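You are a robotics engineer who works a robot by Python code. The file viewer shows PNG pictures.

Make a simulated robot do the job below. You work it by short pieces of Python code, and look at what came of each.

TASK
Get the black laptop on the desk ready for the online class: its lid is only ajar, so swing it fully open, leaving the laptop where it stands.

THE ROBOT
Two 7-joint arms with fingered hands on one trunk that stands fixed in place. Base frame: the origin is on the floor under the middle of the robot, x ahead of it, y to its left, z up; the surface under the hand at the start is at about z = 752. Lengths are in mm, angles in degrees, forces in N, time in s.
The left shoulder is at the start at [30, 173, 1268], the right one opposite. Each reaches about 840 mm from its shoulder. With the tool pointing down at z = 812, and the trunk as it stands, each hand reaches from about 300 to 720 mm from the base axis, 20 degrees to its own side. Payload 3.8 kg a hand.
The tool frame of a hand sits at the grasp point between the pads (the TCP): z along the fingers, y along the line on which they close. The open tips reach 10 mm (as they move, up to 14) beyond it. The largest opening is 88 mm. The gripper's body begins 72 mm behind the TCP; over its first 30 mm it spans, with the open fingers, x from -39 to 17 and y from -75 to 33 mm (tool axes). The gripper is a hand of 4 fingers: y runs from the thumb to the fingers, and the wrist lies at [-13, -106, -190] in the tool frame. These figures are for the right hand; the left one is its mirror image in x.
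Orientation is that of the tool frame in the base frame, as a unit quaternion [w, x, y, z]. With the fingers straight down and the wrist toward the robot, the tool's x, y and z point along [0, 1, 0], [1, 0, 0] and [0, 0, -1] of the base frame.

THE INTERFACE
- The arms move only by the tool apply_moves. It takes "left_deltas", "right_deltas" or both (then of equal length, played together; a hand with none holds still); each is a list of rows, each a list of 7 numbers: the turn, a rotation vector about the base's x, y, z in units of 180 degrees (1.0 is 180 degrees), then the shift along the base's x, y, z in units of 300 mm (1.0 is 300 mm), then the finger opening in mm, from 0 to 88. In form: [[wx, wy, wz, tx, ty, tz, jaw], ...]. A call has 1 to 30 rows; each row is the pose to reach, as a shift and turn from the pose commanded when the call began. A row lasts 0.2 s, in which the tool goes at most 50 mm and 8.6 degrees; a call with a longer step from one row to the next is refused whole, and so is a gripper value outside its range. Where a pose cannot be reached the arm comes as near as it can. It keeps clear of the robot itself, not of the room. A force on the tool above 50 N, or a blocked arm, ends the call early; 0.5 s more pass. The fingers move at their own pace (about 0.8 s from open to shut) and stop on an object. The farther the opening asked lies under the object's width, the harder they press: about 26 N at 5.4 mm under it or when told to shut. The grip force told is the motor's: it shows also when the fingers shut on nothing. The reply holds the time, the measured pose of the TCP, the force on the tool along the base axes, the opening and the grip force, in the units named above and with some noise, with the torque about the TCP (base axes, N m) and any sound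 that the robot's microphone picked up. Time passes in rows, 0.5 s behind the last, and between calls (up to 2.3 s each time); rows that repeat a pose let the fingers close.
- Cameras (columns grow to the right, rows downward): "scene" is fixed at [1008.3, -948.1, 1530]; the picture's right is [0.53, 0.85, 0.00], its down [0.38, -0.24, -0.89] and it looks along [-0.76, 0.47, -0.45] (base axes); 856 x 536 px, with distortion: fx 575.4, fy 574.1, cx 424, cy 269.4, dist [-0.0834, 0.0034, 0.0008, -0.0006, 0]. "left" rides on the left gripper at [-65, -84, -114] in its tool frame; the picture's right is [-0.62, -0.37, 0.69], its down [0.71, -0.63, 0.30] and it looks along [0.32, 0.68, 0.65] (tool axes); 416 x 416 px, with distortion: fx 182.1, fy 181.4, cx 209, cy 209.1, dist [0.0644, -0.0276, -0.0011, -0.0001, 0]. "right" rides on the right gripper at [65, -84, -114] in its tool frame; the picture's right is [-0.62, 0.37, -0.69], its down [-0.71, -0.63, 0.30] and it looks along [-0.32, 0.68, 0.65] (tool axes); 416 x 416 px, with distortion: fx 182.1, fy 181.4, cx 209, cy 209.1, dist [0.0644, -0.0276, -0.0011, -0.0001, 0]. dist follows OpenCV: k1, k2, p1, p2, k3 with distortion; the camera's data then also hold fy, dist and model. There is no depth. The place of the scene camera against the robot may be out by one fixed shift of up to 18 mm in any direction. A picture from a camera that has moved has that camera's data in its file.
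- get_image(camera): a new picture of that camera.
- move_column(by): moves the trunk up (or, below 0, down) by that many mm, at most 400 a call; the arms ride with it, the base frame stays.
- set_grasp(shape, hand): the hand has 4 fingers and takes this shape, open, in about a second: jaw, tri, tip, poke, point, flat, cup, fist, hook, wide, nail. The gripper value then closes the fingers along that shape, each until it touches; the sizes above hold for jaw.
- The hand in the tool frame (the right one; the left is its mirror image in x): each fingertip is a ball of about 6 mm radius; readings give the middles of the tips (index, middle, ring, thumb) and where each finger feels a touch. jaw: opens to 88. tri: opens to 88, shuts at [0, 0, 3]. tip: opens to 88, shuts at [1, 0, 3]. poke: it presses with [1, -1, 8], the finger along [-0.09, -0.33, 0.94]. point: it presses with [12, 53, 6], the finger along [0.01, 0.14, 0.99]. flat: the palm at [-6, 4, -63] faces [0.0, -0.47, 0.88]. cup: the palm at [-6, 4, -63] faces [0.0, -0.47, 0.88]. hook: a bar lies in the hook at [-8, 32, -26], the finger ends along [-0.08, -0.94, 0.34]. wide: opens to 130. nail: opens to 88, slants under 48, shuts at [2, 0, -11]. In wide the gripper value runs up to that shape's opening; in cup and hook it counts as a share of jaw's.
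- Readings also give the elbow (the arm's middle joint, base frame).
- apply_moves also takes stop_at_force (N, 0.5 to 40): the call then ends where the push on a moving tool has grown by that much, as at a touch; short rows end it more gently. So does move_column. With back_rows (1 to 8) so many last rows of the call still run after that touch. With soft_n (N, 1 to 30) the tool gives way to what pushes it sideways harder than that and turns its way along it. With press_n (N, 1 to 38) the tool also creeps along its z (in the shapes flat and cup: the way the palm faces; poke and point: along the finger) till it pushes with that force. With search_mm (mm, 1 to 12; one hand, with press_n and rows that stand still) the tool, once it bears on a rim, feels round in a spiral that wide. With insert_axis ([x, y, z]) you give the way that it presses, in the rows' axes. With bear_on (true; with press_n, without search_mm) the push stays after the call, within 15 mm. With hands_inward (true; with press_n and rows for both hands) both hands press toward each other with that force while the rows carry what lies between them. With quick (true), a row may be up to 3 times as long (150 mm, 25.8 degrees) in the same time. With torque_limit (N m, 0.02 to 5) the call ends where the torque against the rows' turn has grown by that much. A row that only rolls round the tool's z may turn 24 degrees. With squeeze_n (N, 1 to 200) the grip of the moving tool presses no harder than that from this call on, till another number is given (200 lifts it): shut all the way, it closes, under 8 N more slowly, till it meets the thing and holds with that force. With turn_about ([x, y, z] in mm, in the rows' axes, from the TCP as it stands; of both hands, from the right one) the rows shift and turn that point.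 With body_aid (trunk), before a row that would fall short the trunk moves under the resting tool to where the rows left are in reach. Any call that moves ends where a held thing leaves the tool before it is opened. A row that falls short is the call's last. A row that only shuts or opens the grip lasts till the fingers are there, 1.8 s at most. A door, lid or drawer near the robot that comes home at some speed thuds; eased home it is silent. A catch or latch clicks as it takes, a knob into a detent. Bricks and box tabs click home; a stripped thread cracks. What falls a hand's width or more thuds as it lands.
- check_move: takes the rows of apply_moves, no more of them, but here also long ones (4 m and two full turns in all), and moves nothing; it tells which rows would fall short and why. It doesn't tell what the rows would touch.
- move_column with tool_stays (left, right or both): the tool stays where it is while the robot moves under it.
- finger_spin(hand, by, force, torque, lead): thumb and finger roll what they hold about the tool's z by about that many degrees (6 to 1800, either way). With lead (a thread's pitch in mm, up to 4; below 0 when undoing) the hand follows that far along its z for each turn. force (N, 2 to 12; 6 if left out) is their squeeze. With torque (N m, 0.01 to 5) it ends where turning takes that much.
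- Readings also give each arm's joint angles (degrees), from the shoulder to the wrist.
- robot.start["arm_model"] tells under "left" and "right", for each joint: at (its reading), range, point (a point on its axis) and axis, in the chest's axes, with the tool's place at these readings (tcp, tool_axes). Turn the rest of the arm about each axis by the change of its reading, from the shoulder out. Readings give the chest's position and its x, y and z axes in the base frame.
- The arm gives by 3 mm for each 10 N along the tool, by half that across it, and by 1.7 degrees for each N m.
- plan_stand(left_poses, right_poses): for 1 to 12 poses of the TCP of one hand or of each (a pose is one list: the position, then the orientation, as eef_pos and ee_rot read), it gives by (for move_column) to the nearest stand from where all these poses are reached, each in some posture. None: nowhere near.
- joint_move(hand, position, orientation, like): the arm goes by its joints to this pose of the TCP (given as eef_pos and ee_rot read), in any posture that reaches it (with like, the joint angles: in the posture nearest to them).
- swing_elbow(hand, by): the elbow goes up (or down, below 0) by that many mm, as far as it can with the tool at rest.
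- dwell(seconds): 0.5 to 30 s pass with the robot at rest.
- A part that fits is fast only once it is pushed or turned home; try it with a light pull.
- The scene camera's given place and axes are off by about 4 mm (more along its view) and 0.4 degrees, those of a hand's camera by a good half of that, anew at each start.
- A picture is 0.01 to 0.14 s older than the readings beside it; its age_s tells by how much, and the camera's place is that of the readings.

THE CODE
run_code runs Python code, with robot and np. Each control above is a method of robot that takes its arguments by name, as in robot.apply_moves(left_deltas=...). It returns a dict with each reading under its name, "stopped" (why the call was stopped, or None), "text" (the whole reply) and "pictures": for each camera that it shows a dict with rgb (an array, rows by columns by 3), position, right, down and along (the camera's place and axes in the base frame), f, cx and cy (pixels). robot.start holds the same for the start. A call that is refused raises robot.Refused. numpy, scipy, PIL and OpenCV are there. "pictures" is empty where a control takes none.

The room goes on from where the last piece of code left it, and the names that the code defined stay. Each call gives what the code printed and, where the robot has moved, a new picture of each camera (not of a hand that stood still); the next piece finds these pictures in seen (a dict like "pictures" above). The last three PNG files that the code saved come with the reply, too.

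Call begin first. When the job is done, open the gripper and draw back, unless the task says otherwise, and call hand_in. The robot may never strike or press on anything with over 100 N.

Request:
begin()

```text
The code runs in /workdir/runs/start0.
time_s: 0.0
left_eef_pos: [537.7, -4.5, 1148.2]
left_ee_rot: [0.001, 0.707, 0.707, 0.0]
left_force: [0.4, -1.1, -0.6]
left_moment: [-0.03, 0.01, 0.02]
left_finger_gap: 87.6
left_gripper_force: 0.1
left_shape: jaw
left_fingertips: [[-5.1, 49.4, 1.6], [7.3, 49.8, 2.7], [22.9, 50.1, -0.2], [-0.3, -49.5, 0.8]]
left_joint angles: [-60.5, 52.7, -51.9, 103.7, 26.7, 11.7, 0.5]
left_elbow: [187.9, 29.0, 1511.2]
right_eef_pos: [349.1, -450.9, 1226.0]
right_ee_rot: [0.0, 0.707, 0.707, 0.0]
right_force: [-0.6, 0.9, -0.3]
right_moment: [-0.02, -0.05, 0.04]
right_finger_gap: 87.6
right_gripper_force: 0.1
right_shape: jaw
right_fingertips: [[4.9, 49.0, 2.0], [-8.9, 49.9, 3.0], [-22.8, 50.0, 0.1], [0.4, -49.6, 0.5]]
right_joint angles: [129.2, 31.1, 106.8, 116.1, -45.1, 36.2, -9.8]
right_elbow: [-43.4, -403.6, 1484.1]
trunk travel left (down, up): [-275.0, 315.0]
chest position: [1.0, -0.2, 1268.5]
chest axes: [[1.0, 0.0, -0.0002], [0.0, 1.0, 0.0002], [0.0002, -0.0002, 1.0]]
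at 0 s; pictures: scene, right, left
```

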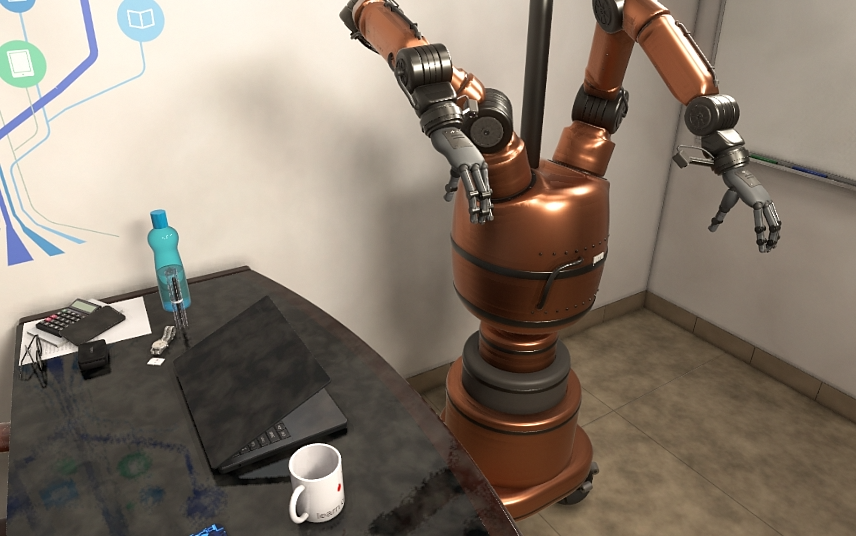

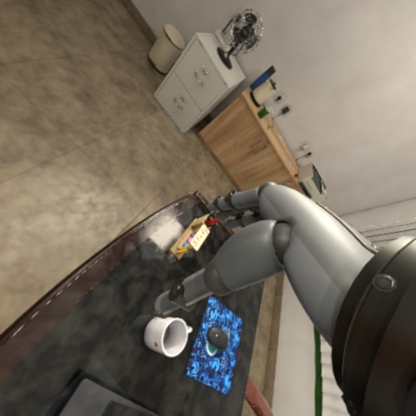

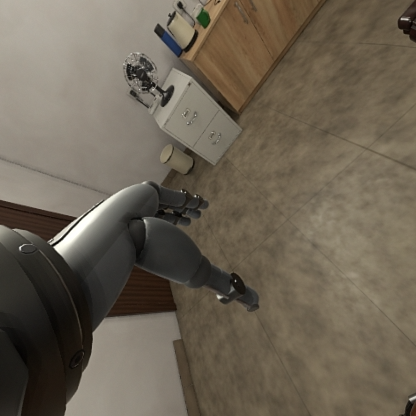

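```python
import numpy as np, cv2
from PIL import Image
print(robot.start.keys())
P=robot.start['pictures']
for k,v in P.items():
    print(k,{a:(b if a!='rgb' else b.shape) for a,b in v.items()})
print(robot.start['arm_model'])
im=Image.fromarray(P['scene']['rgb'])
im.crop((130,260,400,530)).resize((1080,1080),Image.LANCZOS).save('a.png')
def ray(c,u,v):
    K=np.array([[c['f'],0,c['cx']],[0,c.get('fy',c['f']),c['cy']],[0,0,1]])
    p=cv2.undistortPoints(np.array([[[u,v]]],float),K,np.array(c.get('dist',[0]*5),float))[0,0]
    d=p[0]*np.array(c['right'])+p[1]*np.array(c['down'])+np.array(c['along'])
    return np.array(c['position'],float),d/np.linalg.norm(d)
def atz(c,u,v,z):
    o,d=ray(c,u,v); return o+d*(z-o[2])/d[2]
def proj(c,p):
    K=np.array([[c['f'],0,c['cx']],[0,c.get('fy',c['f']),c['cy']],[0,0,1]])
    R=np.array([c['right'],c['down'],c['along']])
    q=(np.atleast_2d(p)-np.array(c['position']))@R.T
    return cv2.projectPoints(q.astype(float),np.zeros(3),np.zeros(3),K,np.array(c.get('dist',[0]*5),float))[0][:,0]
for uv in [(347,430),(218,473),(175,362),(268,296),(330,380),(318,515),(248,268),(520,535)]:
    print(uv,atz(P['scene'],*uv,752).round())
```

```text
dict_keys(['stopped', 'text', 'time_s', 'left_eef_pos', 'left_ee_rot', 'left_force', 'left_moment', 'left_finger_gap', 'left_gripper_force', 'left_shape', 'left_fingertips', 'left_joint angles', 'left_elbow', 'right_eef_pos', 'right_ee_rot', 'right_force', 'right_moment', 'right_finger_gap', 'right_gripper_force', 'right_shape', 'right_fingertips', 'right_joint angles', 'right_elbow', 'trunk travel left (down, up)', 'chest position', 'chest axes', 'pictures', 'arm_model'])
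scene {'position': array([1008.3, -948.1, 1530. ]), 'right': array([0.5272, 0.8498, 0.    ]), 'down': array([ 0.3827, -0.2374, -0.8929]), 'along': array([-0.7587,  0.4707, -0.4503]), 'f': 575.4, 'cx': 424.0, 'cy': 269.4, 'fy': 574.1, 'dist': array([-0.0834,  0.0034,  0.0008, -0.0006,  0.    ]), 'model': 'radial', 'age_s': 0.05, 'rgb': (536, 856, 3)}
right {'position': array([ 266.7, -386.3, 1340.2]), 'right': array([ 0.3677, -0.62  ,  0.6931]), 'down': array([-0.6305, -0.7141, -0.3043]), 'along': array([ 0.6836, -0.3251, -0.6534]), 'f': 182.1, 'cx': 209.0, 'cy': 209.1, 'fy': 181.4, 'dist': array([ 0.0644, -0.0276, -0.0011, -0.0001,  0.    ]), 'model': 'radial', 'age_s': 0.055, 'rgb': (416, 416, 3)}
left {'position': array([ 454. ,  -67. , 1262.5]), 'right': array([-0.3678, -0.62  , -0.693 ]), 'down': array([-0.6308,  0.714 , -0.3039]), 'along': array([ 0.6832,  0.3253, -0.6538]), 'f': 182.1, 'cx': 209.0, 'cy': 209.1, 'fy': 181.4, 'dist': array([ 0.0644, -0.0276, -0.0011, -0.0001,  0.    ]), 'model': 'radial', 'age_s': 0.031, 'rgb': (416, 416, 3)}
{'left': {'at': [-60.53, 52.75, -51.9, 103.73, 26.7, 11.69, 0.51], 'range': [[-129.0, 129.0], [-84.0, 118.0], [-147.0, 147.0], [2.0, 147.0], [-164.0, 164.0], [-115.0, 115.0], [-172.0, 172.0]], 'point': [[29.8, 119.4, -148.3], [29.8, 173.7, 0.2], [67.6, 130.8, 78.2], [186.8, 26.8, 243.1], [279.1, 10.4, 204.0], [431.2, 10.1, 70.4], [473.3, 10.1, 14.5]], 'axis': [[-0.0002, 0.3431, 0.9393], [0.8707, 0.4621, -0.1686], [-0.3914, 0.4433, -0.8064], [0.3028, 0.8896, 0.3421], [-0.7512, 0.0019, 0.6601], [0.007, 1.0, 0.0051], [-0.6019, 0.0001, 0.7986]], 'slides': [False, False, False, False, False, False, False], 'tcp': [537.1, -2.6, -119.4], 'tool_axes': [[-0.0001, 1.0, -0.0002], [1.0, 0.0001, 0.0], [0.0, -0.0002, -1.0]]}, 'right': {'at':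 [129.2, 31.13, 106.76, 116.1, -45.1, 36.17, -9.81], 'range': [[-129.0, 129.0], [-84.0, 118.0], [-147.0, 147.0], [2.0, 147.0], [-164.0, 164.0], [-115.0, 115.0], [-172.0, 172.0]], 'point': [[29.8, -119.0, -148.3], [29.8, -173.2, 0.3], [-1.9, -238.0, 64.8], [-43.8, -404.8, 215.2], [50.3, -442.5, 208.4], [242.6, -462.9, 148.7], [284.8, -462.9, 92.8]], 'axis': [[0.0002, 0.3427, -0.9394], [0.775, -0.5938, -0.2165], [-0.3269, -0.6697, 0.6668], [0.2944, 0.5983, 0.7453], [0.9503, -0.1005, -0.2947], [0.1359, 0.9854, 0.1023], [0.6018, -0.0001, -0.7986]], 'slides': [False, False, False, False, False, False, False], 'tcp': [348.6, -450.3, -41.1], 'tool_axes': [[-0.0001, 1.0, -0.0002], [1.0, 0.0001, 0.0], [0.0, -0.0002, -1.0]]}}
(347, 430) [ 208. -627.  752.]
(218, 473) [ 191. -873.  752.]
(175, 362) [-202. -873.  752.]
(268, 296) [-391. -588.  752.]
(330, 380) [  45. -592.  752.]
(318, 515) [ 368. -755.  752.]
(248, 268) [-593. -584.  752.]
(520, 535) [ 573. -499.  752.]
at 0 s; pictures: a.png
```

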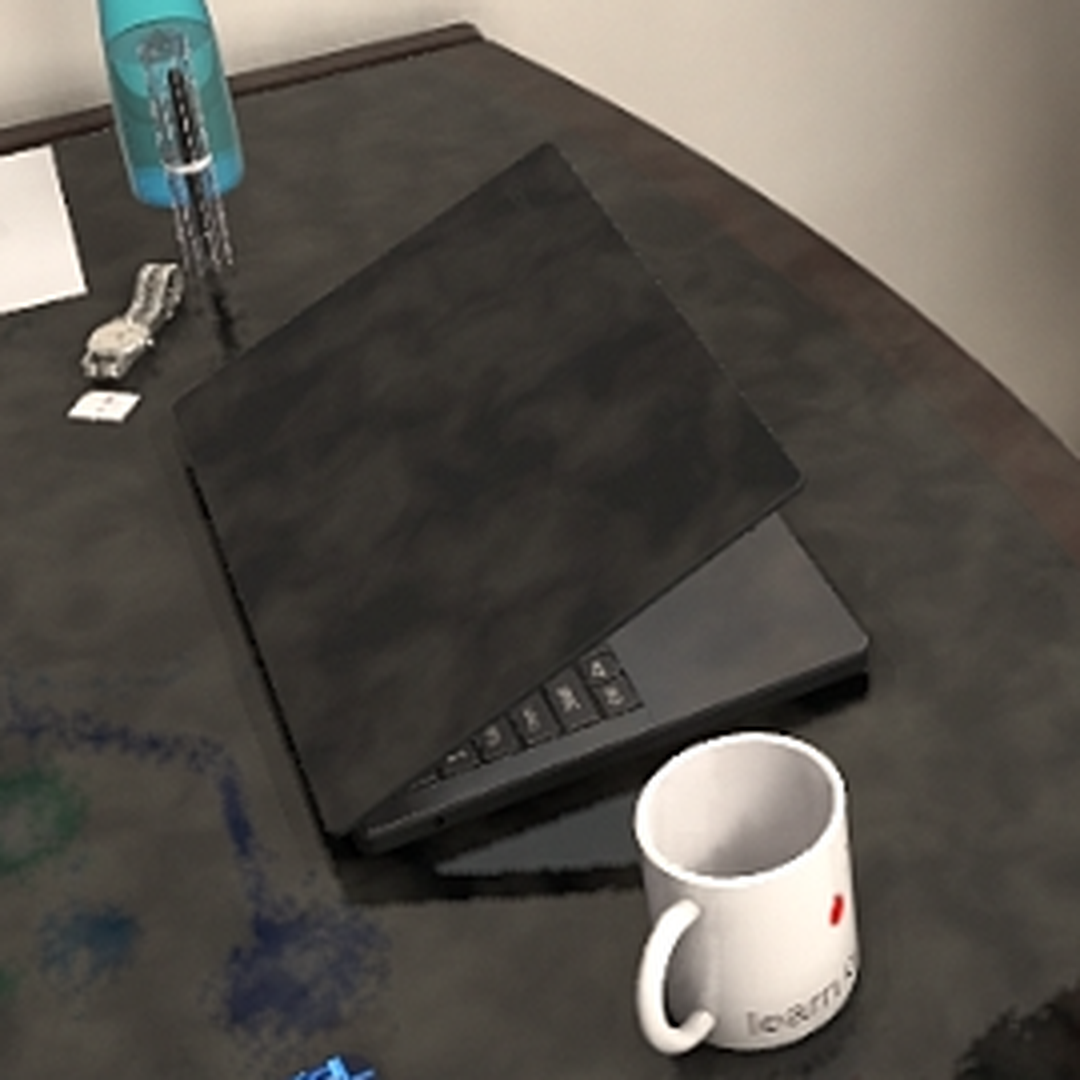

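```python
from scipy.spatial.transform import Rotation as Ro, Slerp
S={'r':robot.start}
def q2R(q): return Ro.from_quat([q[1],q[2],q[3],q[0]])
def R2q(R):
    q=R.as_quat(); return [q[3],q[0],q[1],q[2]]
def axes(y,z):
    z=np.array(z,float);z/=np.linalg.norm(z);y=np.array(y,float);y-=z*(y@z);y/=np.linalg.norm(y)
    return Ro.from_matrix(np.c_[np.cross(y,z),y,z])
cmd={'p':np.array(robot.start['right_eef_pos'],float),'R':q2R(robot.start['right_ee_rot']),'g':88}
def rows_to(p,R,g=None,step=35,astep=7,n=None):
    g=cmd['g'] if g is None else g
    dp=np.array(p,float)-cmd['p']; rv=(R*cmd['R'].inv()).as_rotvec()
    if n is None: n=max(1,int(np.ceil(max(np.linalg.norm(dp)/step,np.degrees(np.linalg.norm(rv))/astep))))
    return [list(rv*(i/n)/np.pi)+list(dp*(i/n)/300)+[g] for i in range(1,n+1)]
def show(r):
    S['r']=r
    print('stop',r['stopped'],'pos',r['right_eef_pos'],'q',r['right_ee_rot'],'F',r['right_force'],'M',r['right_moment'],'gap',r['right_finger_gap'],'\n j',r['right_joint angles'],'el',r['right_elbow'],'chest',r['chest position'])
Rv=axes([0,-1,0],[0,0,-1])
rows=rows_to([100,-560,1120],Rv)
print(len(rows)); print(robot.check_move(right_deltas=rows)['text'])
```

```text
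13
right hand would fall short: row 13 (row 13: joint 1, 6 at its end (1 is at the shoulder); short by 7.0 mm and 2.0 degrees; another posture of the arm reaches the last pose; with body_aid the robot looks for a place from which the rows are in reach)
right fingertips at the last pose, as now bent (base frame): [[105.0, -609.0, 1119.0], [91.0, -610.0, 1118.0], [77.0, -610.0, 1121.0], [100.0, -510.0, 1120.0]]
at 0 s; pictures: scene
```

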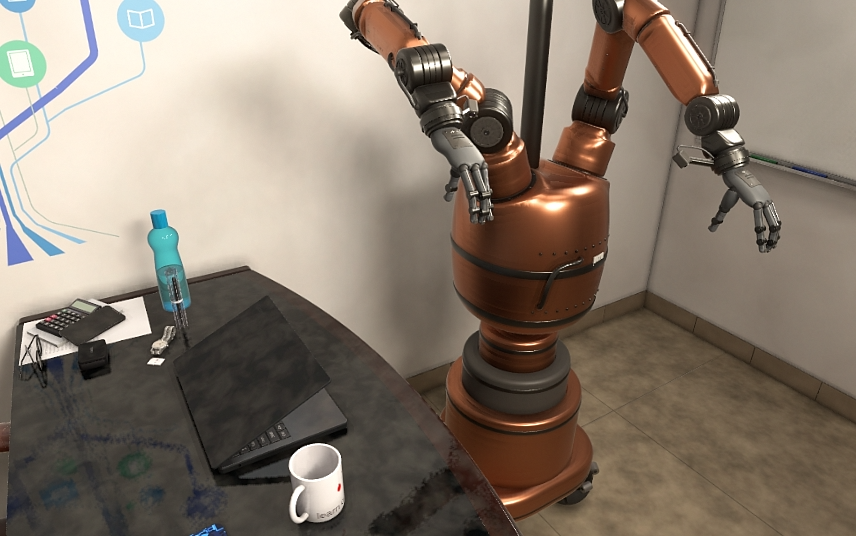

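```python
from scipy.optimize import least_squares
AM=robot.start['arm_model']['right']
at=np.array(AM['at']);rng=np.array(AM['range']);pt=np.array(AM['point']);ax=np.array(AM['axis']);ax/=np.linalg.norm(ax,axis=1)[:,None]
print(AM['tool_axes'])
T0=np.array(AM['tool_axes']).T
def fk(j,cz=1268.5):
    R=np.eye(3);t=np.zeros(3);pts=[]
    for i in range(7):
        pts.append(R@pt[i]+t)
        Ri=Ro.from_rotvec(ax[i]*np.radians(j[i]-at[i])).as_matrix()
        t=t+R@(pt[i]-Ri@pt[i]);R=R@Ri
    c=np.array([1,-0.2,cz])
    return R@np.array(AM['tcp'])+t+c,Ro.from_matrix(R@T0),np.array(pts)+c
def ik(p,R,j0,cz=1268.5,w=0.02):
    def f(j):
        a,b,_=fk(j,cz)
        return np.r_[a-p,(b*R.inv()).as_rotvec()*300,w*(j-j0)]
    s=least_squares(f,np.clip(j0,rng[:,0]+3,rng[:,1]-3),bounds=(rng[:,0]+2,rng[:,1]-2))
    return s.x,np.linalg.norm(s.fun[:6])
def sols(p,R,cz=1268.5,n=20):
    out=[];g=np.random.default_rng(0)
    for k in range(n):
        j0=g.uniform(rng[:,0],rng[:,1])*0.8
        j,e=ik(np.array(p,float),R,j0,cz,0.005)
        if e<1.5: out.append((j.round(),fk(j,cz)[2][3].round()))
    return out
for j,e in sols([100,-560,1120],Rv): print(j,e)
def Rf(pitch,yaw=0,roll=0):
    # tool z points to -y, pitched down by 'pitch'; y (fingers side) up/away
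    a=np.radians(pitch)
    R=axes([0,-np.sin(a),np.cos(a)],[0,-np.cos(a),-np.sin(a)])
    return Ro.from_euler('z',yaw,degrees=True)*R*Ro.from_euler('z',roll,degrees=True)
for name,p,R in [('start',[20,-660,820],Rf(20)),('start',[20,-660,820],Rf(45)),('mid',[20,-850,950],Rf(45)),('end',[20,-1000,900],Rf(45))]:
    for cz in (1268,1100):
        print(name,cz,fk(at)[0].round())
        for j,e in sols(p,R,cz,8): print('  ',j,e)
```

```text
[[-0.0001, 1.0, -0.0002], [1.0, 0.0001, 0.0], [0.0, -0.0002, -1.0]]
[ -27.    8. -108.  138.   16.  -12.   -5.] [  75. -298. 1565.]
[ -18.  -34.  -78.  138. -113.   48.  106.] [-126. -349. 1493.]
[  70.   -2.   -7.  138. -138.   16.  146.] [  34. -306. 1565.]
[ 59.  -2. -18. 138.  43. -17. -36.] [  32. -306. 1565.]
[ 52.  -2. -25. 138.  44. -17. -36.] [  30. -307. 1565.]
[  -8.   33. -102.  138.  -59.  -26.   82.] [ 205. -278. 1522.]
[  50.   -2.  -26.  138. -136.   17.  143.] [  30. -307. 1565.]
[ 75.  -2.  -3. 138.  42. -16. -34.] [  35. -306. 1565.]
[-20. -38. -77. 138.  67. -52. -77.] [-140. -354. 1477.]
[ 45.  -3. -32. 138.  45. -17. -37.] [  29. -307. 1564.]
[ 37.  -3. -39. 138.  46. -18. -38.] [  26. -308. 1564.]
start 1268 [ 350. -450. 1227.]
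   [  83.   99.  -15.   68. -162.  111. -167.] [  62. -436. 1080.]
   [124. 111.  46.  68. -62. -94. -29.] [-110. -368. 1050.]
   [ 114.  104.   30.   68.  -43. -104.  -21.] [ -77. -407. 1070.]
   [  58.  116.  -55.   68. -112.   90. -144.] [ 154. -357. 1031.]
start 1100 [ 350. -450. 1227.]
   [ -49.  -82. -137.  109.  -49. -104.  -41.] [-165. -423. 1030.]
   [  62.   77.  -36.  109. -142.  113. -142.] [ 165. -462. 1040.]
   [ -49.  -82. -137.  109.  -49. -104.  -41.] [-165. -423. 1030.]
   [ -49.  -82. -137.  109.  -49. -104.  -41.] [-165. -423. 1030.]
   [  35.  116.  -72.  109. -106.   71. -114.] [ 246. -300.  893.]
start 1268 [ 350. -450. 1227.]
   [  73.   84.  -24.   93. -162.   92. -157.] [ 112. -468. 1160.]
   [  50.  103.  -54.   93. -136.   76. -130.] [ 207. -381. 1092.]
   [  42.  116.  -66.   93. -126.   64. -119.] [ 218. -323. 1050.]
start 1100 [ 350. -450. 1227.]
   [ -44.  -67. -131.  124.  -25.  -85.  -41.] [-173. -426. 1117.]
   [  53.   66.  -47.  124. -162.   91. -139.] [ 194. -454. 1114.]
   [ -33.  -82. -118.  124.  -31.  -76.  -58.] [-221. -374. 1058.]
   [  46.   74.  -55.  124. -157.   87. -129.] [ 227. -431. 1082.]
   [  33.  106.  -78.  124. -147.   69.  -96.] [ 271. -324.  944.]
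mid 1268 [ 350. -450. 1227.]
   [ -64.  -72. -138.   75.  -19.  -55.  -27.] [ -87. -475. 1240.]
   [  64.   77.  -53.   75. -162.   56. -140.] [ 144. -473. 1216.]
   [ -56.  -82. -117.   75.  -26.  -50.  -44.] [-125. -449. 1198.]
   [  63.   78.  -56.   75. -161.   55. -138.] [ 149. -470. 1210.]
   [  56.   98.  -86.   75. -150.   45. -111.] [ 179. -424. 1125.]
mid 1100 [ 350. -450. 1227.]
   [ -53.  -48. -128.   94.   -5.  -50.  -33.] [-101. -448. 1212.]
   [-42. -82. -85.  94.  -4. -46. -84.] [-182. -415. 1063.]
end 1268 [ 350. -450. 1227.]
end 1100 [ 350. -450. 1227.]
at 0 s; pictures: none, as the robot has not moved
```

```python
TIP=np.array([12,53,6.])
def Ru(pitch,yaw=0,roll=0):
    # palm up, finger toward -y pitched UP by pitch
    return Rf(-pitch,yaw,180+roll)
print(Ru(0).as_matrix().round(2))
for name,tip,R in [('view',[20,-560,1020],Ru(0)),('start',[20,-670,840],Ru(0)),('mid',[20,-850,1000],Ru(0)),('end',[20,-980,960],Ru(10))]:
    p=np.array(tip)-R.apply(TIP)
    for cz in (1268,1100):
        print(name,cz,p.round())
        for j,e in sols(p,R,cz,14): print('  ',j,e)
```

```text
[[-1. -0.  0.]
 [ 0.  0. -1.]
 [ 0. -1.  0.]]
view 1268 [  32. -554. 1073.]
view 1100 [  32. -554. 1073.]
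start 1268 [  32. -664.  893.]
   [ -47.  -82. -125.  113.   -4.  -63.  121.] [-168. -422. 1204.]
   [  78.   59.  -12.  113.    3.  -64. -170.] [  86. -492. 1295.]
   [  55.   69.  -39.  113.    5.  -62. -142.] [ 192. -455. 1259.]
   [  42.   83.  -56.  113.    6.  -60. -120.] [ 251. -403. 1205.]
   [  39.   89.  -61.  113.    6.  -59. -112.] [ 264. -382. 1182.]
   [ -47.  -82. -125.  113.   -4.  -63.  121.] [-168. -422. 1204.]
   [ 29. 116. -81. 113.   5. -56. -75.] [ 264. -284. 1072.]
   [127.  75.  47. 113.  -3. -64. 133.] [-140. -447. 1234.]
   [113.  64.  29. 113.  -1. -64. 153.] [ -70. -482. 1276.]
start 1100 [  32. -664.  893.]
   [ -32.  -69. -100.  132.   20.  -66.  106.] [-207. -391. 1139.]
   [  43.   39.  -53.  132.   -9.  -53. -145.] [ 173. -415. 1263.]
   [  28.   65.  -78.  132.  -17.  -60. -110.] [ 276. -376. 1162.]
   [  28.   63.  -76.  132.  -17.  -60. -112.] [ 271. -380. 1172.]
   [-31. -82. -93. 132.  20. -71.  92.] [-226. -370. 1075.]
   [  28.  109. -102.  132.  -18.  -76.  -62.] [ 286. -304.  948.]
   [125.  34.  43. 132.  11. -54. 152.] [ -65. -430. 1274.]
   [127.  36.  46. 132.  12. -55. 150.] [ -74. -429. 1270.]
mid 1268 [  32. -844. 1053.]
   [ -51.  -65. -107.   89.   35.  -41.   94.] [-129. -454. 1298.]
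   [ 127.   61.   67.   89. -146.   38.  -80.] [-117. -458. 1318.]
   [  80.   41.  -12.   89.   -4.  -22. -168.] [  64. -470. 1395.]
   [-127.  -56.  121.   89.  149.   32.   70.] [ 173. -455. 1343.]
   [ 103.   42.   21.   89. -162.   24.  -29.] [ -10. -471. 1390.]
   [-115.  -45.  145.   89.  160.   25.   41.] [ 116. -466. 1381.]
   [  60.   49.  -45.   89.  -26.  -27. -126.] [ 141. -462. 1368.]
   [ 49.  62. -68.  89. -34. -36. -98.] [ 195. -449. 1317.]
   [ 49.  63. -69.  89. -34. -36. -97.] [ 198. -448. 1313.]
   [-49. -82. -88.  89.  32. -51.  73.] [-152. -437. 1221.]
   [ 103.   42.   21.   89. -162.   24.  -29.] [ -10. -471. 1390.]
   [113.  46.  37.  89.  26. -28. 133.] [ -47. -469. 1376.]
   [ 103.   42.   21.   89. -162.   24.  -29.] [ -10. -471. 1390.]
   [119.  51.  49.  89.  31. -31. 120.] [ -75. -466. 1360.]
mid 1100 [  32. -844. 1053.]
   [ -47.  -33. -114.   91.   69.  -26.   87.] [ -75. -413. 1291.]
   [ 127.   28.   54.   91. -110.   20.  -87.] [ -48. -411. 1307.]
   [  75.   20.  -17.   91.  -34.   -5. -141.] [  57. -405. 1326.]
   [-127.  -26.  132.   91.  112.   14.   83.] [ 107. -405. 1314.]
   [  92.   20.    4.   91. -143.    5.  -38.] [  30. -406. 1326.]
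   [-118.  -22.  145.   91.  118.    9.   72.] [  84. -405. 1321.]
   [  61.   23.  -36.   91.  -62.   -9. -107.] [  85. -405. 1321.]
   [ 44.  32. -63.  91. -70. -21. -87.] [ 139. -406. 1298.]
   [ 38.  47. -86.  91. -66. -37. -74.] [ 198. -411. 1245.]
   [-50. -82. -59.  91.  43. -72.  49.] [-148. -443. 1069.]
   [  95.   20.    8.   91. -135.    6.  -47.] [  24. -406. 1326.]
   [ 96.  20.  10.  91.  49.  -6. 129.] [  22. -406. 1326.]
   [ 43.  33. -65.  91. -70. -22. -86.] [ 144. -407. 1295.]
   [123.  26.  48.  91.  69. -17.  96.] [ -35. -410. 1313.]
end 1268 [  32. -965. 1011.]
   [ -77.  -82. -110.   33.   33.  -17.   80.] [ -11. -485. 1190.]
   [ 104.   88.   92.   33. -153.   21. -118.] [ -15. -479. 1170.]
   [  84.   72.  -16.   33.  -10.   -8. -155.] [  52. -494. 1220.]
   [-106.  -82.  110.   33.  146.   15.  102.] [  87. -483. 1190.]
   [  92.   72.   12.   33. -158.    9.  -33.] [  27. -494. 1221.]
   [-100.  -75.  145.   33.  154.    9.   59.] [  67. -491. 1214.]
   [  97.   74.   32.   33. -148.   11.  -62.] [  11. -493. 1215.]
   [ 75.  79. -60.  33. -34. -13. -89.] [  83. -486. 1199.]
   [ 76.  79. -56.  33. -34. -12. -93.] [  81. -487. 1201.]
   [ -77.  -82. -110.   33.   33.  -17.   80.] [ -11. -485. 1190.]
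   [  91.   72.    8.   33. -162.    8.  -25.] [  31. -494. 1222.]
   [ 97.  74.  32.  33.  32. -11. 119.] [  11. -493. 1215.]
   [  91.   72.    8.   33. -162.    8.  -25.] [  31. -494. 1222.]
   [100.  76.  45.  33.  34. -13. 103.] [   2. -491. 1208.]
end 1100 [  32. -965. 1011.]
   [ -68.  -57. -119.   53.   60.  -23.   74.] [ -45. -484. 1157.]
   [ 115.   71.   92.   53. -133.   36. -124.] [ -68. -482. 1102.]
   [  84.   47.  -10.   53.  -39.   -3. -134.] [  52. -482. 1197.]
   [-117.  -62.  107.   53.  122.   26.  116.] [ 132. -479. 1141.]
   [  89.   46.    1.   53. -142.    3.  -39.] [  35. -483. 1197.]
   [-106.  -50.  145.   53.  113.   11.   92.] [  86. -481. 1186.]
   [  79.   48.  -22.   53.  -63.   -6. -102.] [  68. -482. 1193.]
   [ 69.  53. -48.  53. -66. -16. -79.] [ 104. -481. 1174.]
   [ 63.  62. -72.  53. -59. -25. -65.] [ 131. -479. 1142.]
   [-67. -82. -64.  53.  34. -44.  41.] [ -61. -481. 1052.]
   [  91.   46.    5.   53. -129.    4.  -54.] [  30. -483. 1197.]
   [ 91.  46.   6.  53.  53.  -4. 124.] [  29. -483. 1197.]
   [  88.   46.   -2.   53. -162.    2.  -16.] [  40. -483. 1197.]
   [105.  51.  39.  53.  66. -15.  86.] [ -17. -484. 1182.]
at 0 s; pictures: none, as the robot has not moved
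```

```python
R=Ru(0);p=np.array([40,-640,1100.])
j,e=ik(p,R,np.array([55,55,-45,120,0,-60,-135.]));print(j.round(),e)
for s in np.linspace(0,1,8):
    a,b,c=fk(at+(j-at)*s);print(a.round(),c[3].round(),c[5].round())
r=robot.joint_move(hand='right',position=list(p),orientation=R2q(R),like=list(j));show(r)
cmd.update(p=p,R=R)
r=robot.set_grasp(shape='point',hand='right');print(r['text'])
```

```text
[  35.   30.  -58.  139.   -8.  -51. -150.] 0.007957128161371969
[ 350. -450. 1227.] [ -43. -405. 1484.] [ 244. -463. 1417.]
[ 351. -444. 1138.] [ -11. -425. 1469.] [ 250. -471. 1329.]
[ 332. -443. 1058.] [  22. -437. 1457.] [ 239. -467. 1253.]
[ 292. -455.  993.] [  55. -441. 1451.] [ 212. -459. 1196.]
[ 234. -487.  957.] [  87. -437. 1449.] [ 174. -452. 1163.]
[ 165. -537.  959.] [ 116. -426. 1454.] [ 131. -451. 1155.]
[  97. -594. 1007.] [ 140. -409. 1464.] [  89. -451. 1171.]
[  40. -640. 1100.] [ 159. -385. 1478.] [  53. -450. 1206.]
stop None pos [41.0, -640.5, 1098.9] q [0.001, 0.001, 0.708, -0.706] F [0.2, 0.2, -0.3] M [0.01, 0.0, 0.0] gap 87.8 
 j [33.5, 31.2, -59.6, 139.0, -8.8, -50.7, -148.5] el [166.1, -383.2, 1474.8] chest [0.7, 1.3, 1268.7]
time_s: 6.5
left_eef_pos: [537.5, -4.3, 1148.0]
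left_ee_rot: [0.001, 0.707, 0.707, 0.0]
left_force: [-0.4, -0.2, 0.4]
left_moment: [0.04, 0.0, 0.02]
left_finger_gap: 87.6
left_gripper_force: 0.1
left_shape: jaw
left_fingertips: [[-5.1, 49.4, 1.6], [7.3, 49.8, 2.7], [22.9, 50.1, -0.2], [-0.3, -49.5, 0.8]]
left_joint angles: [-60.5, 52.8, -51.8, 103.8, 26.7, 11.5, 0.5]
left_elbow: [184.5, 27.8, 1512.0]
right_eef_pos: [40.9, -640.4, 1098.7]
right_ee_rot: [0.001, 0.002, 0.708, -0.706]
right_force: [-0.5, -0.2, -0.2]
right_moment: [0.01, -0.03, -0.02]
right_finger_gap: 0.0
right_gripper_force: 0.1
right_shape: point
right_fingertips: [[11.3, 55.6, -1.6], [-8.1, -5.9, -46.0], [-22.0, -9.3, -48.4], [15.9, 27.7, -23.0]]
right_joint angles: [33.5, 31.2, -59.5, 139.0, -8.7, -50.7, -148.4]
right_elbow: [166.1, -383.2, 1474.8]
trunk travel left (down, up): [-275.0, 315.0]
chest position: [0.7, 1.3, 1268.7]
chest axes: [[1.0, 0.0, -0.0002], [0.0, 1.0, 0.0002], [0.0002, -0.0002, 1.0]]
at 7 s; pictures: scene, right
```

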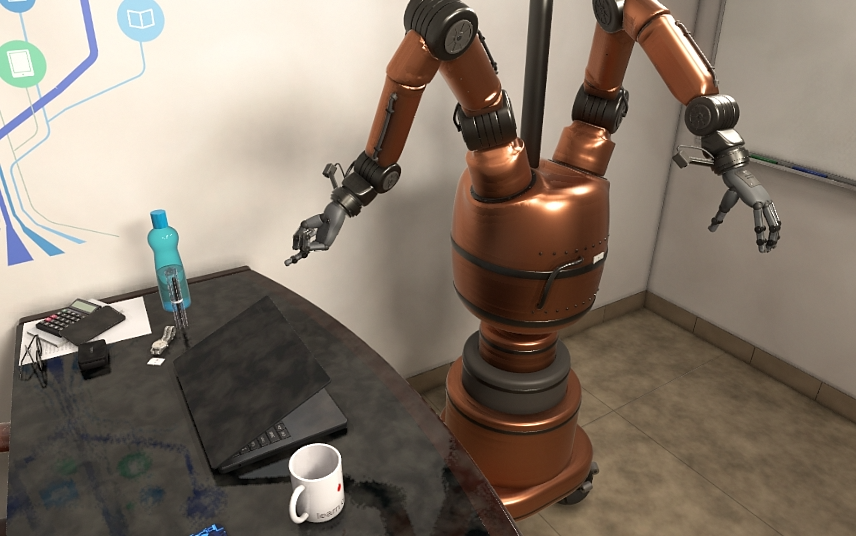

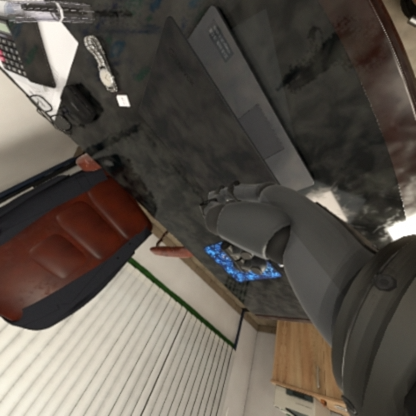

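```python
V1=dict(seen)
def crop(c,box,s,name,gam=0.6,pts=None):
    a=(255*(c['rgb']/255.)**gam).astype(np.uint8)
    im=Image.fromarray(a).crop(box).resize(((box[2]-box[0])*s,(box[3]-box[1])*s),Image.BICUBIC)
    im=np.array(im)
    if pts is not None:
        for u,v in proj(c,np.array(pts,float)):
            cv2.circle(im,(int((u+.5-box[0])*s),int((v+.5-box[1])*s)),3,(255,0,0),-1)
    Image.fromarray(im).save(name)
crop(V1['right'],(100,0,340,240),5,'a.png')
r=S['r']
ft=np.array([40.9,-640.4,1098.7])+Ru(0).apply([11.3,55.6,-1.6])
crop(V1['scene'],(150,230,390,490),4,'b.png',pts=[ft])
```

```text
at 7 s; pictures: a.png, b.png
```

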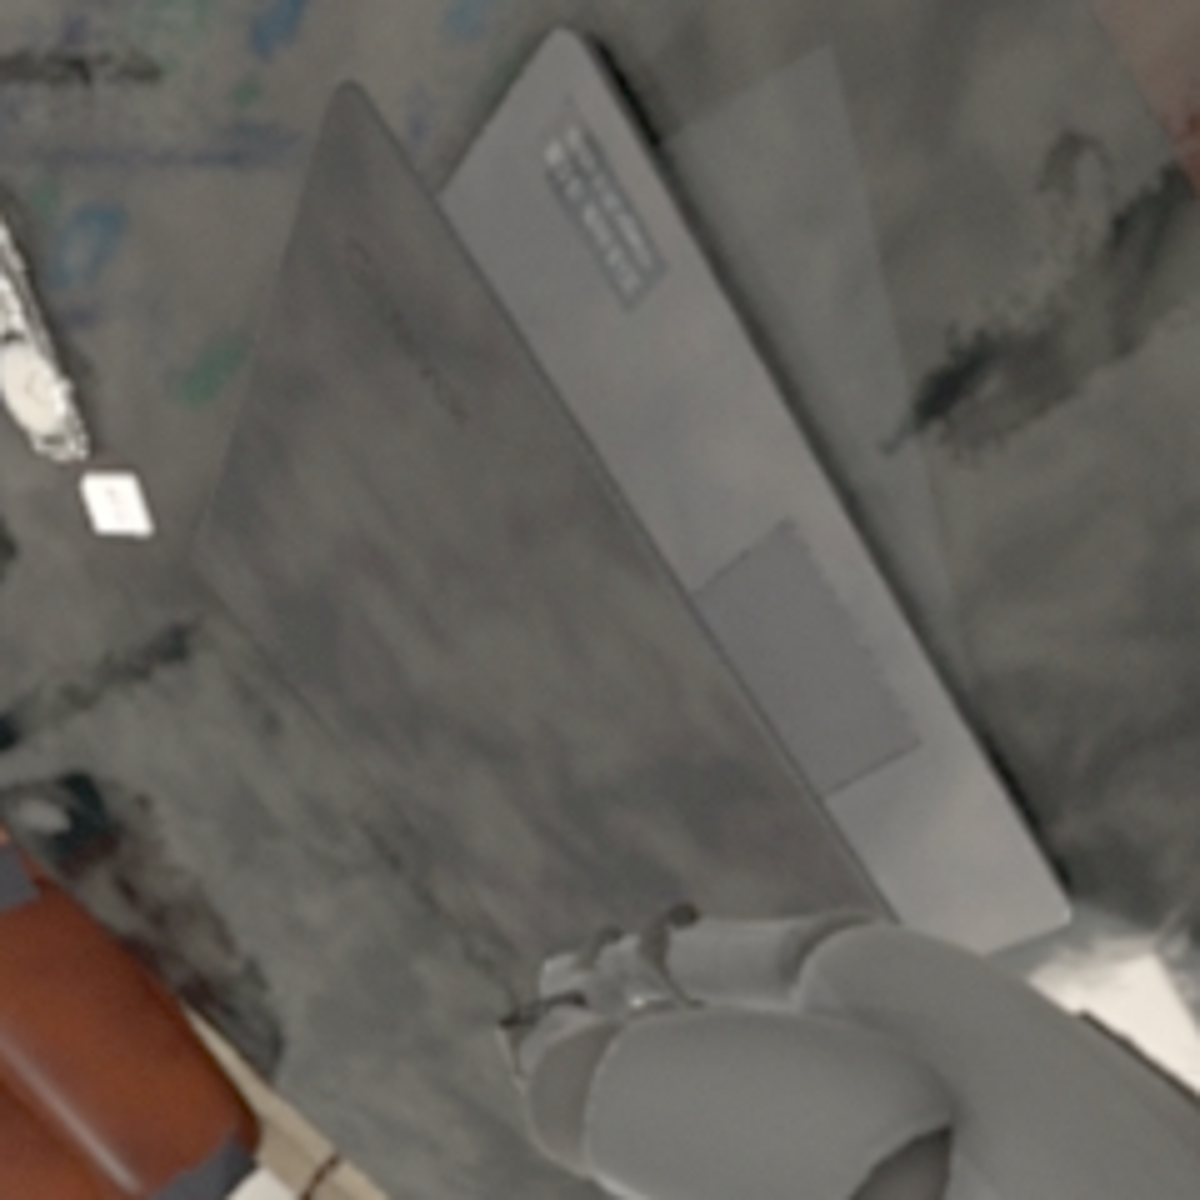

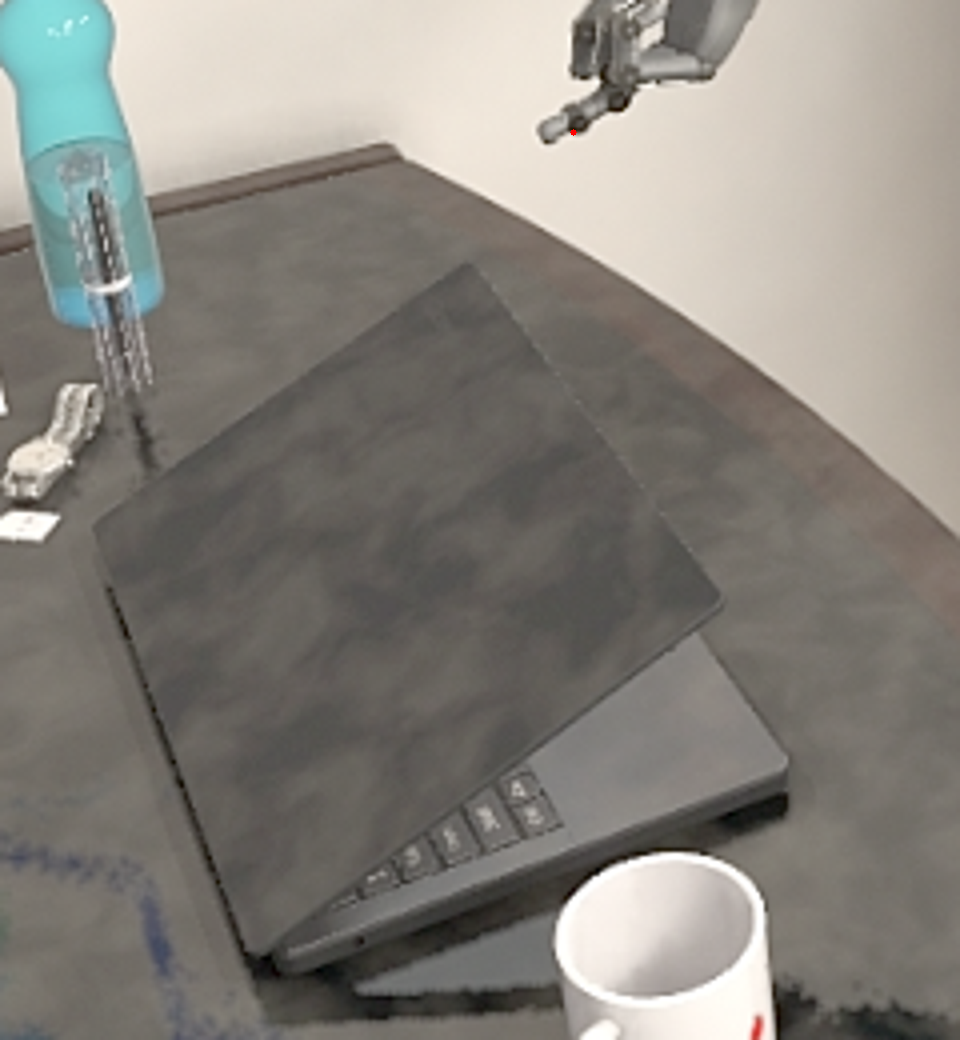

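```python
cmd['g']=0
def go(p,R=None,check=True,**kw):
    R=cmd['R'] if R is None else R
    rk={k:kw.pop(k) for k in ('step','astep','n') if k in kw}
    rows=rows_to(p,R,**rk)
    if check:
        t=robot.check_move(right_deltas=rows)['text']
        if 'short' in t.split('\n')[0] and 'would fall short' in t:
            print('NOT MOVED',t);return None
    r=robot.apply_moves(right_deltas=rows,**kw);show(r)
    if r['stopped']: cmd.update(p=np.array(r['right_eef_pos'],float),R=q2R(r['right_ee_rot']))
    else: cmd.update(p=np.array(p,float),R=R)
    return r
def snap():
    robot.dwell(seconds=0.5)
    return {c:robot.get_image(camera=c)['pictures'][c] for c in ('scene','right')}
r=go([190,-680,1040]);V2=snap()
r=go([-60,-660,1020]);V3=snap();print(r['right_fingertips'])
crop(V2['right'],(40,0,340,300),4,'a.png');crop(V3['right'],(40,0,340,300),4,'b.png')
```

```text
stop None pos [189.3, -680.2, 1041.1] q [0.001, 0.002, 0.708, -0.706] F [-0.1, 0.4, 0.1] M [-0.03, -0.02, 0.02] gap 80.9 
 j [20.8, 50.4, -54.4, 118.0, 16.6, -33.5, -148.2] el [265.3, -351.1, 1407.1] chest [0.6, 1.3, 1268.5]
stop None pos [-61.2, -660.2, 1019.5] q [0.0, 0.002, 0.708, -0.707] F [0.2, -0.1, 0.1] M [0.02, 0.01, 0.01] gap 80.9 
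 j [60.1, 50.4, -52.2, 127.6, -19.5, -67.2, -137.1] el [135.6, -464.3, 1362.8] chest [-0.6, -0.7, 1267.0]
[[12.6, 53.2, -0.4], [-8.4, -6.0, -48.0], [-21.5, -8.0, -53.3], [15.2, 24.9, -23.2]]
at 12 s; pictures: scene, right, a.png, b.png
```

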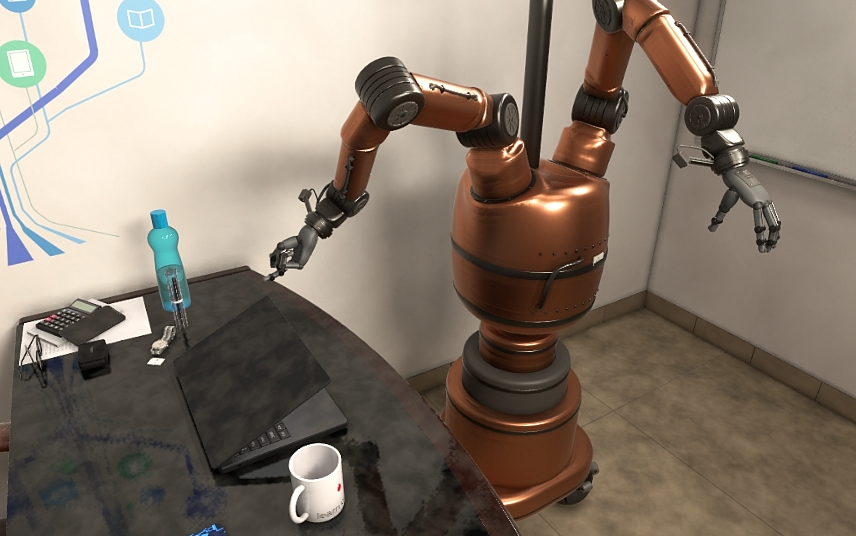

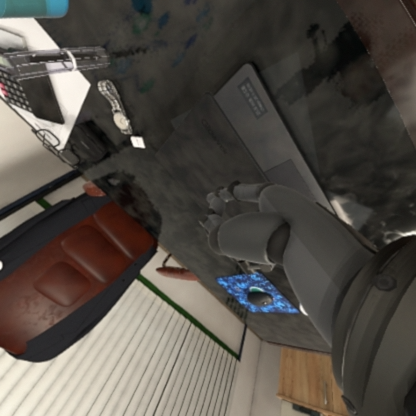

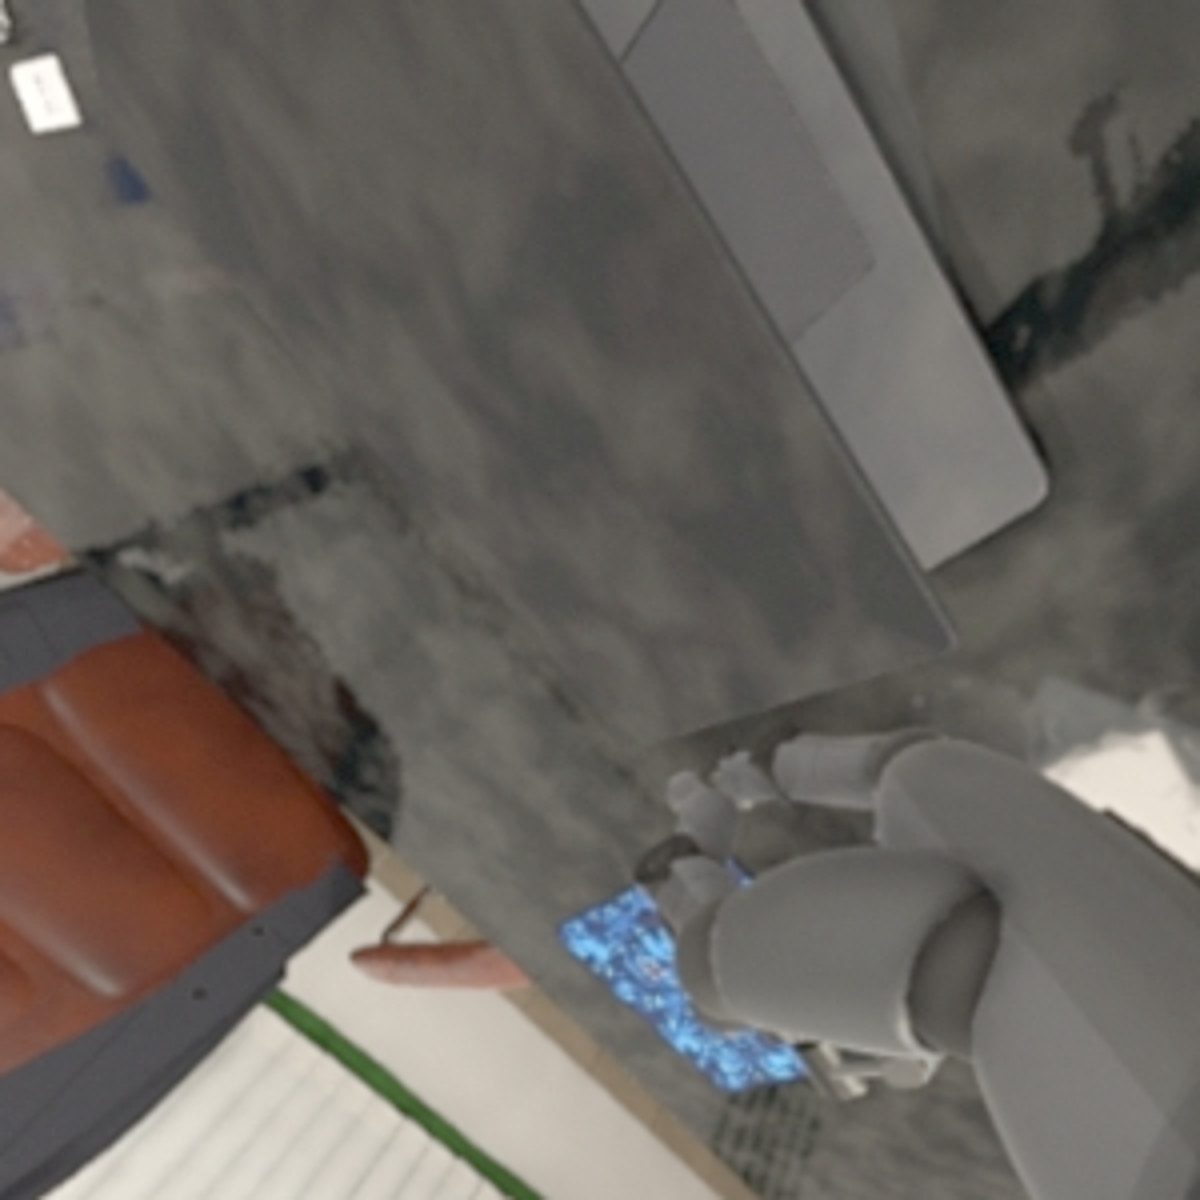

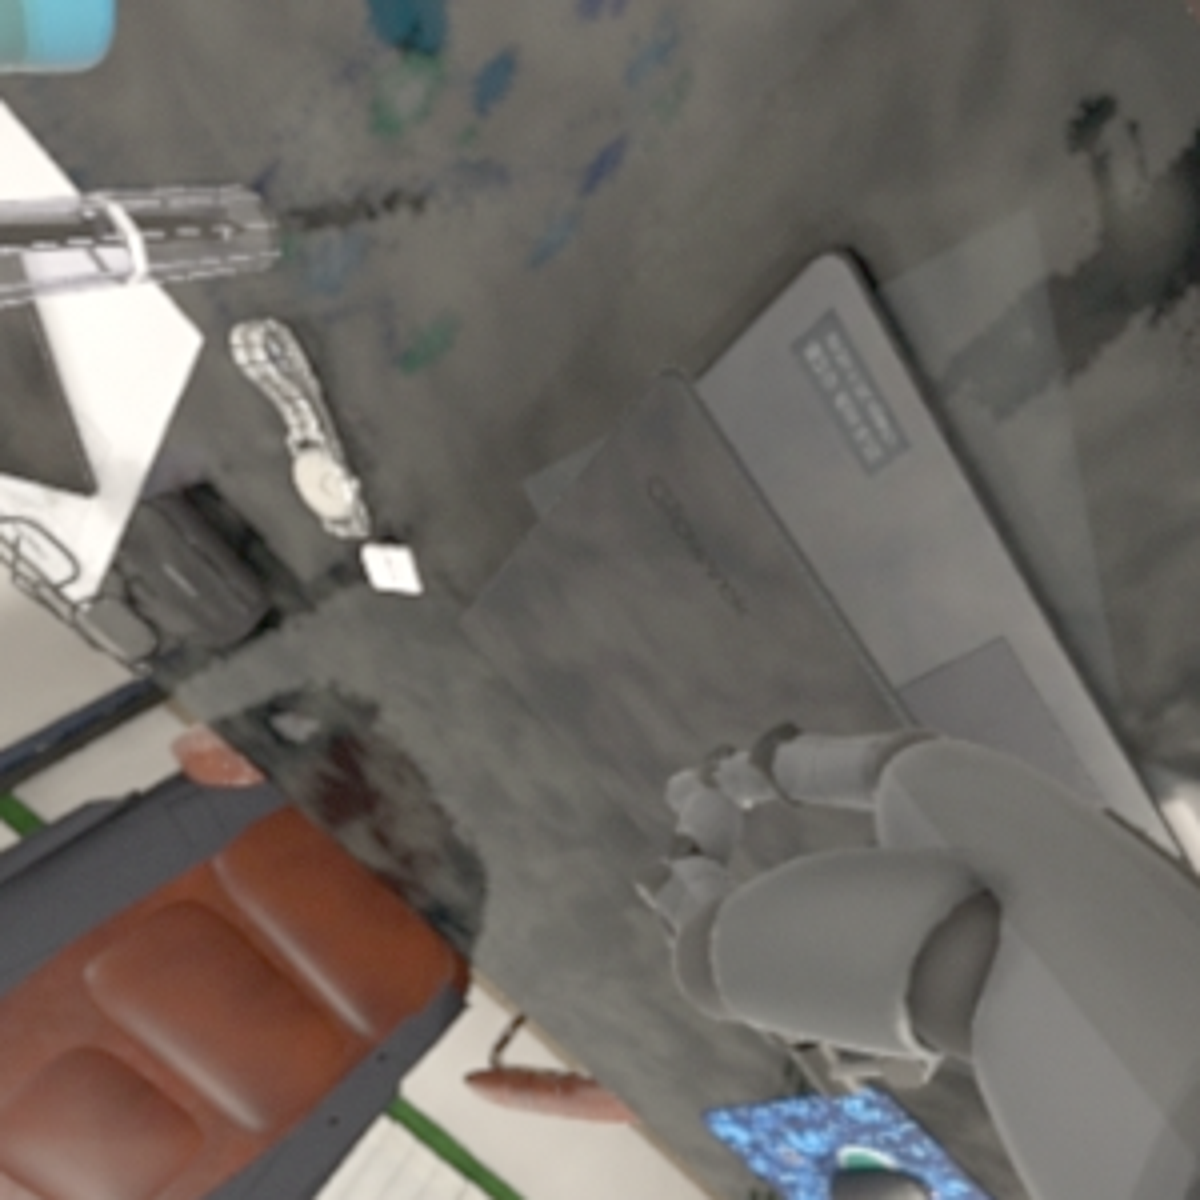

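```python
def px(b,s,u,v): return (b[0]+u/s-.5,b[1]+v/s-.5)
c1,c2,c3,cs=V1['right'],V2['right'],V3['right'],V1['scene']
A=lambda u,v:(c1,px((100,0),5,u,v));B=lambda u,v:(c2,px((40,0),4,u,v));C=lambda u,v:(c3,px((40,0),4,u,v));D=lambda u,v:(cs,px((150,230),4,u,v))
obs={'lf-':[A(345,72),C(675,362),D(470,261)],'lf+':[B(960,648),D(724,600)],'lb-':[A(190,565),C(462,620),D(93,528)],'lb+':[B(635,752),D(250,955)],
'bf-':[A(565,18),C(838,240)],'bf+':[A(1075,918),B(1057,497),D(791,760)],'tp1':[A(790,518),C(1003,637)],'tp2':[A(922,742),B(875,265)],
'card':[A(116,503),B(44,94),C(392,568),D(25,526)]}
names=list(obs)
def sh(c,d): 
    c=dict(c);c['position']=np.array(c['position'])+d;return c
def f(x):
    d=x[:3];res=[]
    for i,n in enumerate(names):
        for c,uv in obs[n]:
            res+=list(proj(sh(c,d) if c is cs else c,x[3+3*i:6+3*i])[0]-uv)
    res+=list(proj(sh(cs,d),ft)[0]-D(548,131)[1]);res+=list(d/15)
    return res
s=least_squares(f,np.r_[0,0,0,np.tile([0,-750,800.],len(names))])
dS=s.x[:3];print(dS.round(1),np.round(s.fun,1))
PT={n:s.x[3+3*i:6+3*i] for i,n in enumerate(names)}
for n in names: print(n,PT[n].round(1))
```

```text
[10.1  9.1  0.9] [ 0.1 -0.1  0.1  0.1 -0.4 -0.1  0.2 -0.  -0.4 -0.   0.6 -0.7 -0.   0.5
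 -0.5 -0.3 -0.8  0.1  0.5  0.2  0.2 -0.1 -0.2  0.1  0.3  0.3 -0.4 -0.2
  0.2  0.1 -0.4  0.2  0.4 -0.2 -0.2  0.1  0.1 -0.  -0.3  0.1 -0.1  0.3
  0.2 -0.3  0.3  0.1  0.3 -0.1  0.7  0.6  0.1]
lf- [-152.  -640.1  884.4]
lf+ [ 216.3 -641.9  883.7]
lb- [-153.5 -871.4  781.3]
lb+ [ 217.1 -872.9  782.9]
bf- [-153.8 -616.2  772.2]
bf+ [ 217.4 -615.3  777.3]
tp1 [   5.4 -632.5  776.5]
tp2 [ 108.7 -631.1  779.5]
card [-202.5 -902.4  762.9]
at 12 s; pictures: none, as the robot has not moved
```

```python
TC=np.array([12.6,53.2,-0.4]);H=np.array([32,-866,776.])
def tipat(th,r=236,off=6):
    a=np.radians(th);return H+r*np.array([0,np.cos(a),np.sin(a)])+off*np.array([0,np.sin(a),-np.cos(a)])
def tcp(tip,R): return np.array(tip,float)-R.apply(TC)
for cz in (1268,1150,1080):
    j=np.array(S['r']['right_joint angles']);print(cz)
    for tip in [[32,-600,850]]+[tipat(t) for t in (24,45,70,90,110,120,130,140,150)]:
        R=Ru(10);j,e=ik(tcp(tip,R),R,j,cz);print('  ',np.round(tip),j.round(),round(e,1),fk(j,cz)[2][3].round())
```

```text
1268
   [  32 -600  850] [  53.   75.  -31.  122.   20.  -84. -147.] 0.0 [ 206. -443. 1227.]
   [  32. -648.  867.] [  54.   70.  -34.  118.   16.  -76. -148.] 0.0 [ 198. -451. 1254.]
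   [  32. -695.  939.] [  52.   57.  -40.  120.    8.  -67. -149.] 0.0 [ 188. -450. 1330.]
   [  32. -780.  996.] [  54.   49.  -44.  109.   -0.  -50. -148.] 0.0 [ 165. -449. 1374.]
   [  32. -860. 1012.] [  60.   51.  -42.   89.   -6.  -35. -145.] 0.0 [ 143. -464. 1358.]
   [  32. -941. 1000.] [  71.   60.  -35.   60.  -12.  -20. -139.] 0.0 [ 106. -488. 1297.]
   [  32. -979.  983.] [  81.   70.  -24.   34.  -20.   -6. -138.] 0.0 [  66. -494. 1236.]
   [   32. -1013.   961.] [  88.   80.    0.   13.  -28.    4. -152.] 28.3 [  43. -484. 1177.]
   [   32. -1043.   932.] [  88.   82.    0.   13.  -32.    2. -148.] 65.1 [  42. -482. 1168.]
   [   32. -1067.   899.] [  88.   83.   -3.   13.  -37.    1. -140.] 98.9 [  41. -478. 1158.]
1150
   [  32 -600  850] [  45.   56.  -41.  140.   12.  -82. -145.] 0.0 [ 216. -429. 1224.]
   [  32. -648.  867.] [  45.   51.  -45.  134.    7.  -72. -147.] 0.0 [ 203. -429. 1252.]
   [  32. -695.  939.] [  40.   36.  -53.  131.   -1.  -58. -151.] 0.0 [ 171. -405. 1329.]
   [  32. -780.  996.] [  43.   30.  -55.  115.   -9.  -39. -149.] 0.0 [ 143. -400. 1354.]
   [  32. -860. 1012.] [  54.   34.  -47.   95.  -17.  -26. -141.] 0.0 [ 129. -427. 1327.]
   [  32. -941. 1000.] [  70.   43.  -31.   68.  -28.  -13. -132.] 0.0 [  96. -468. 1270.]
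   [  32. -979.  983.] [  81.   51.  -15.   49.  -35.   -3. -134.] 0.0 [  63. -488. 1223.]
   [   32. -1013.   961.] [  89.   70.   11.   13.  -25.   14. -165.] 5.3 [  44. -496. 1116.]
   [   32. -1043.   932.] [  89.   72.   12.   13.  -27.   11. -164.] 38.1 [  43. -494. 1103.]
   [   32. -1067.   899.] [  89.   75.   12.   13.  -29.    9. -162.] 67.5 [  42. -492. 1089.]
1080
   [  32 -600  850] [  39.   42.  -49.  145.    6.  -74. -150.] 16.0 [ 195. -408. 1233.]
   [  32. -648.  867.] [  38.   36.  -53.  141.    1.  -66. -152.] 0.0 [ 175. -399. 1264.]
   [  32. -695.  939.] [  31.   20.  -61.  134.   -3.  -47. -161.] 0.0 [ 121. -361. 1329.]
   [  32. -780.  996.] [  35.   17.  -59.  115.  -10.  -28. -157.] 0.0 [ 105. -362. 1334.]
   [  32. -860. 1012.] [  54.   23.  -43.   94.  -22.  -17. -144.] 0.0 [ 100. -400. 1302.]
   [  32. -941. 1000.] [  78.   34.  -16.   67.  -30.   -4. -141.] 0.0 [  65. -452. 1243.]
   [  32. -979.  983.] [  87.   43.   -1.   50.  -31.    4. -148.] 0.0 [  44. -478. 1192.]
   [   32. -1013.   961.] [  89.   63.   13.   13.  -24.   21. -169.] 1.9 [  44. -498. 1083.]
   [   32. -1043.   932.] [  89.   66.   14.   13.  -25.   17. -168.] 31.5 [  43. -497. 1066.]
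   [   32. -1067.   899.] [  90.   69.   15.   13.  -27.   14. -167.] 57.7 [  42. -496. 1050.]
at 12 s; pictures: none, as the robot has not moved
```

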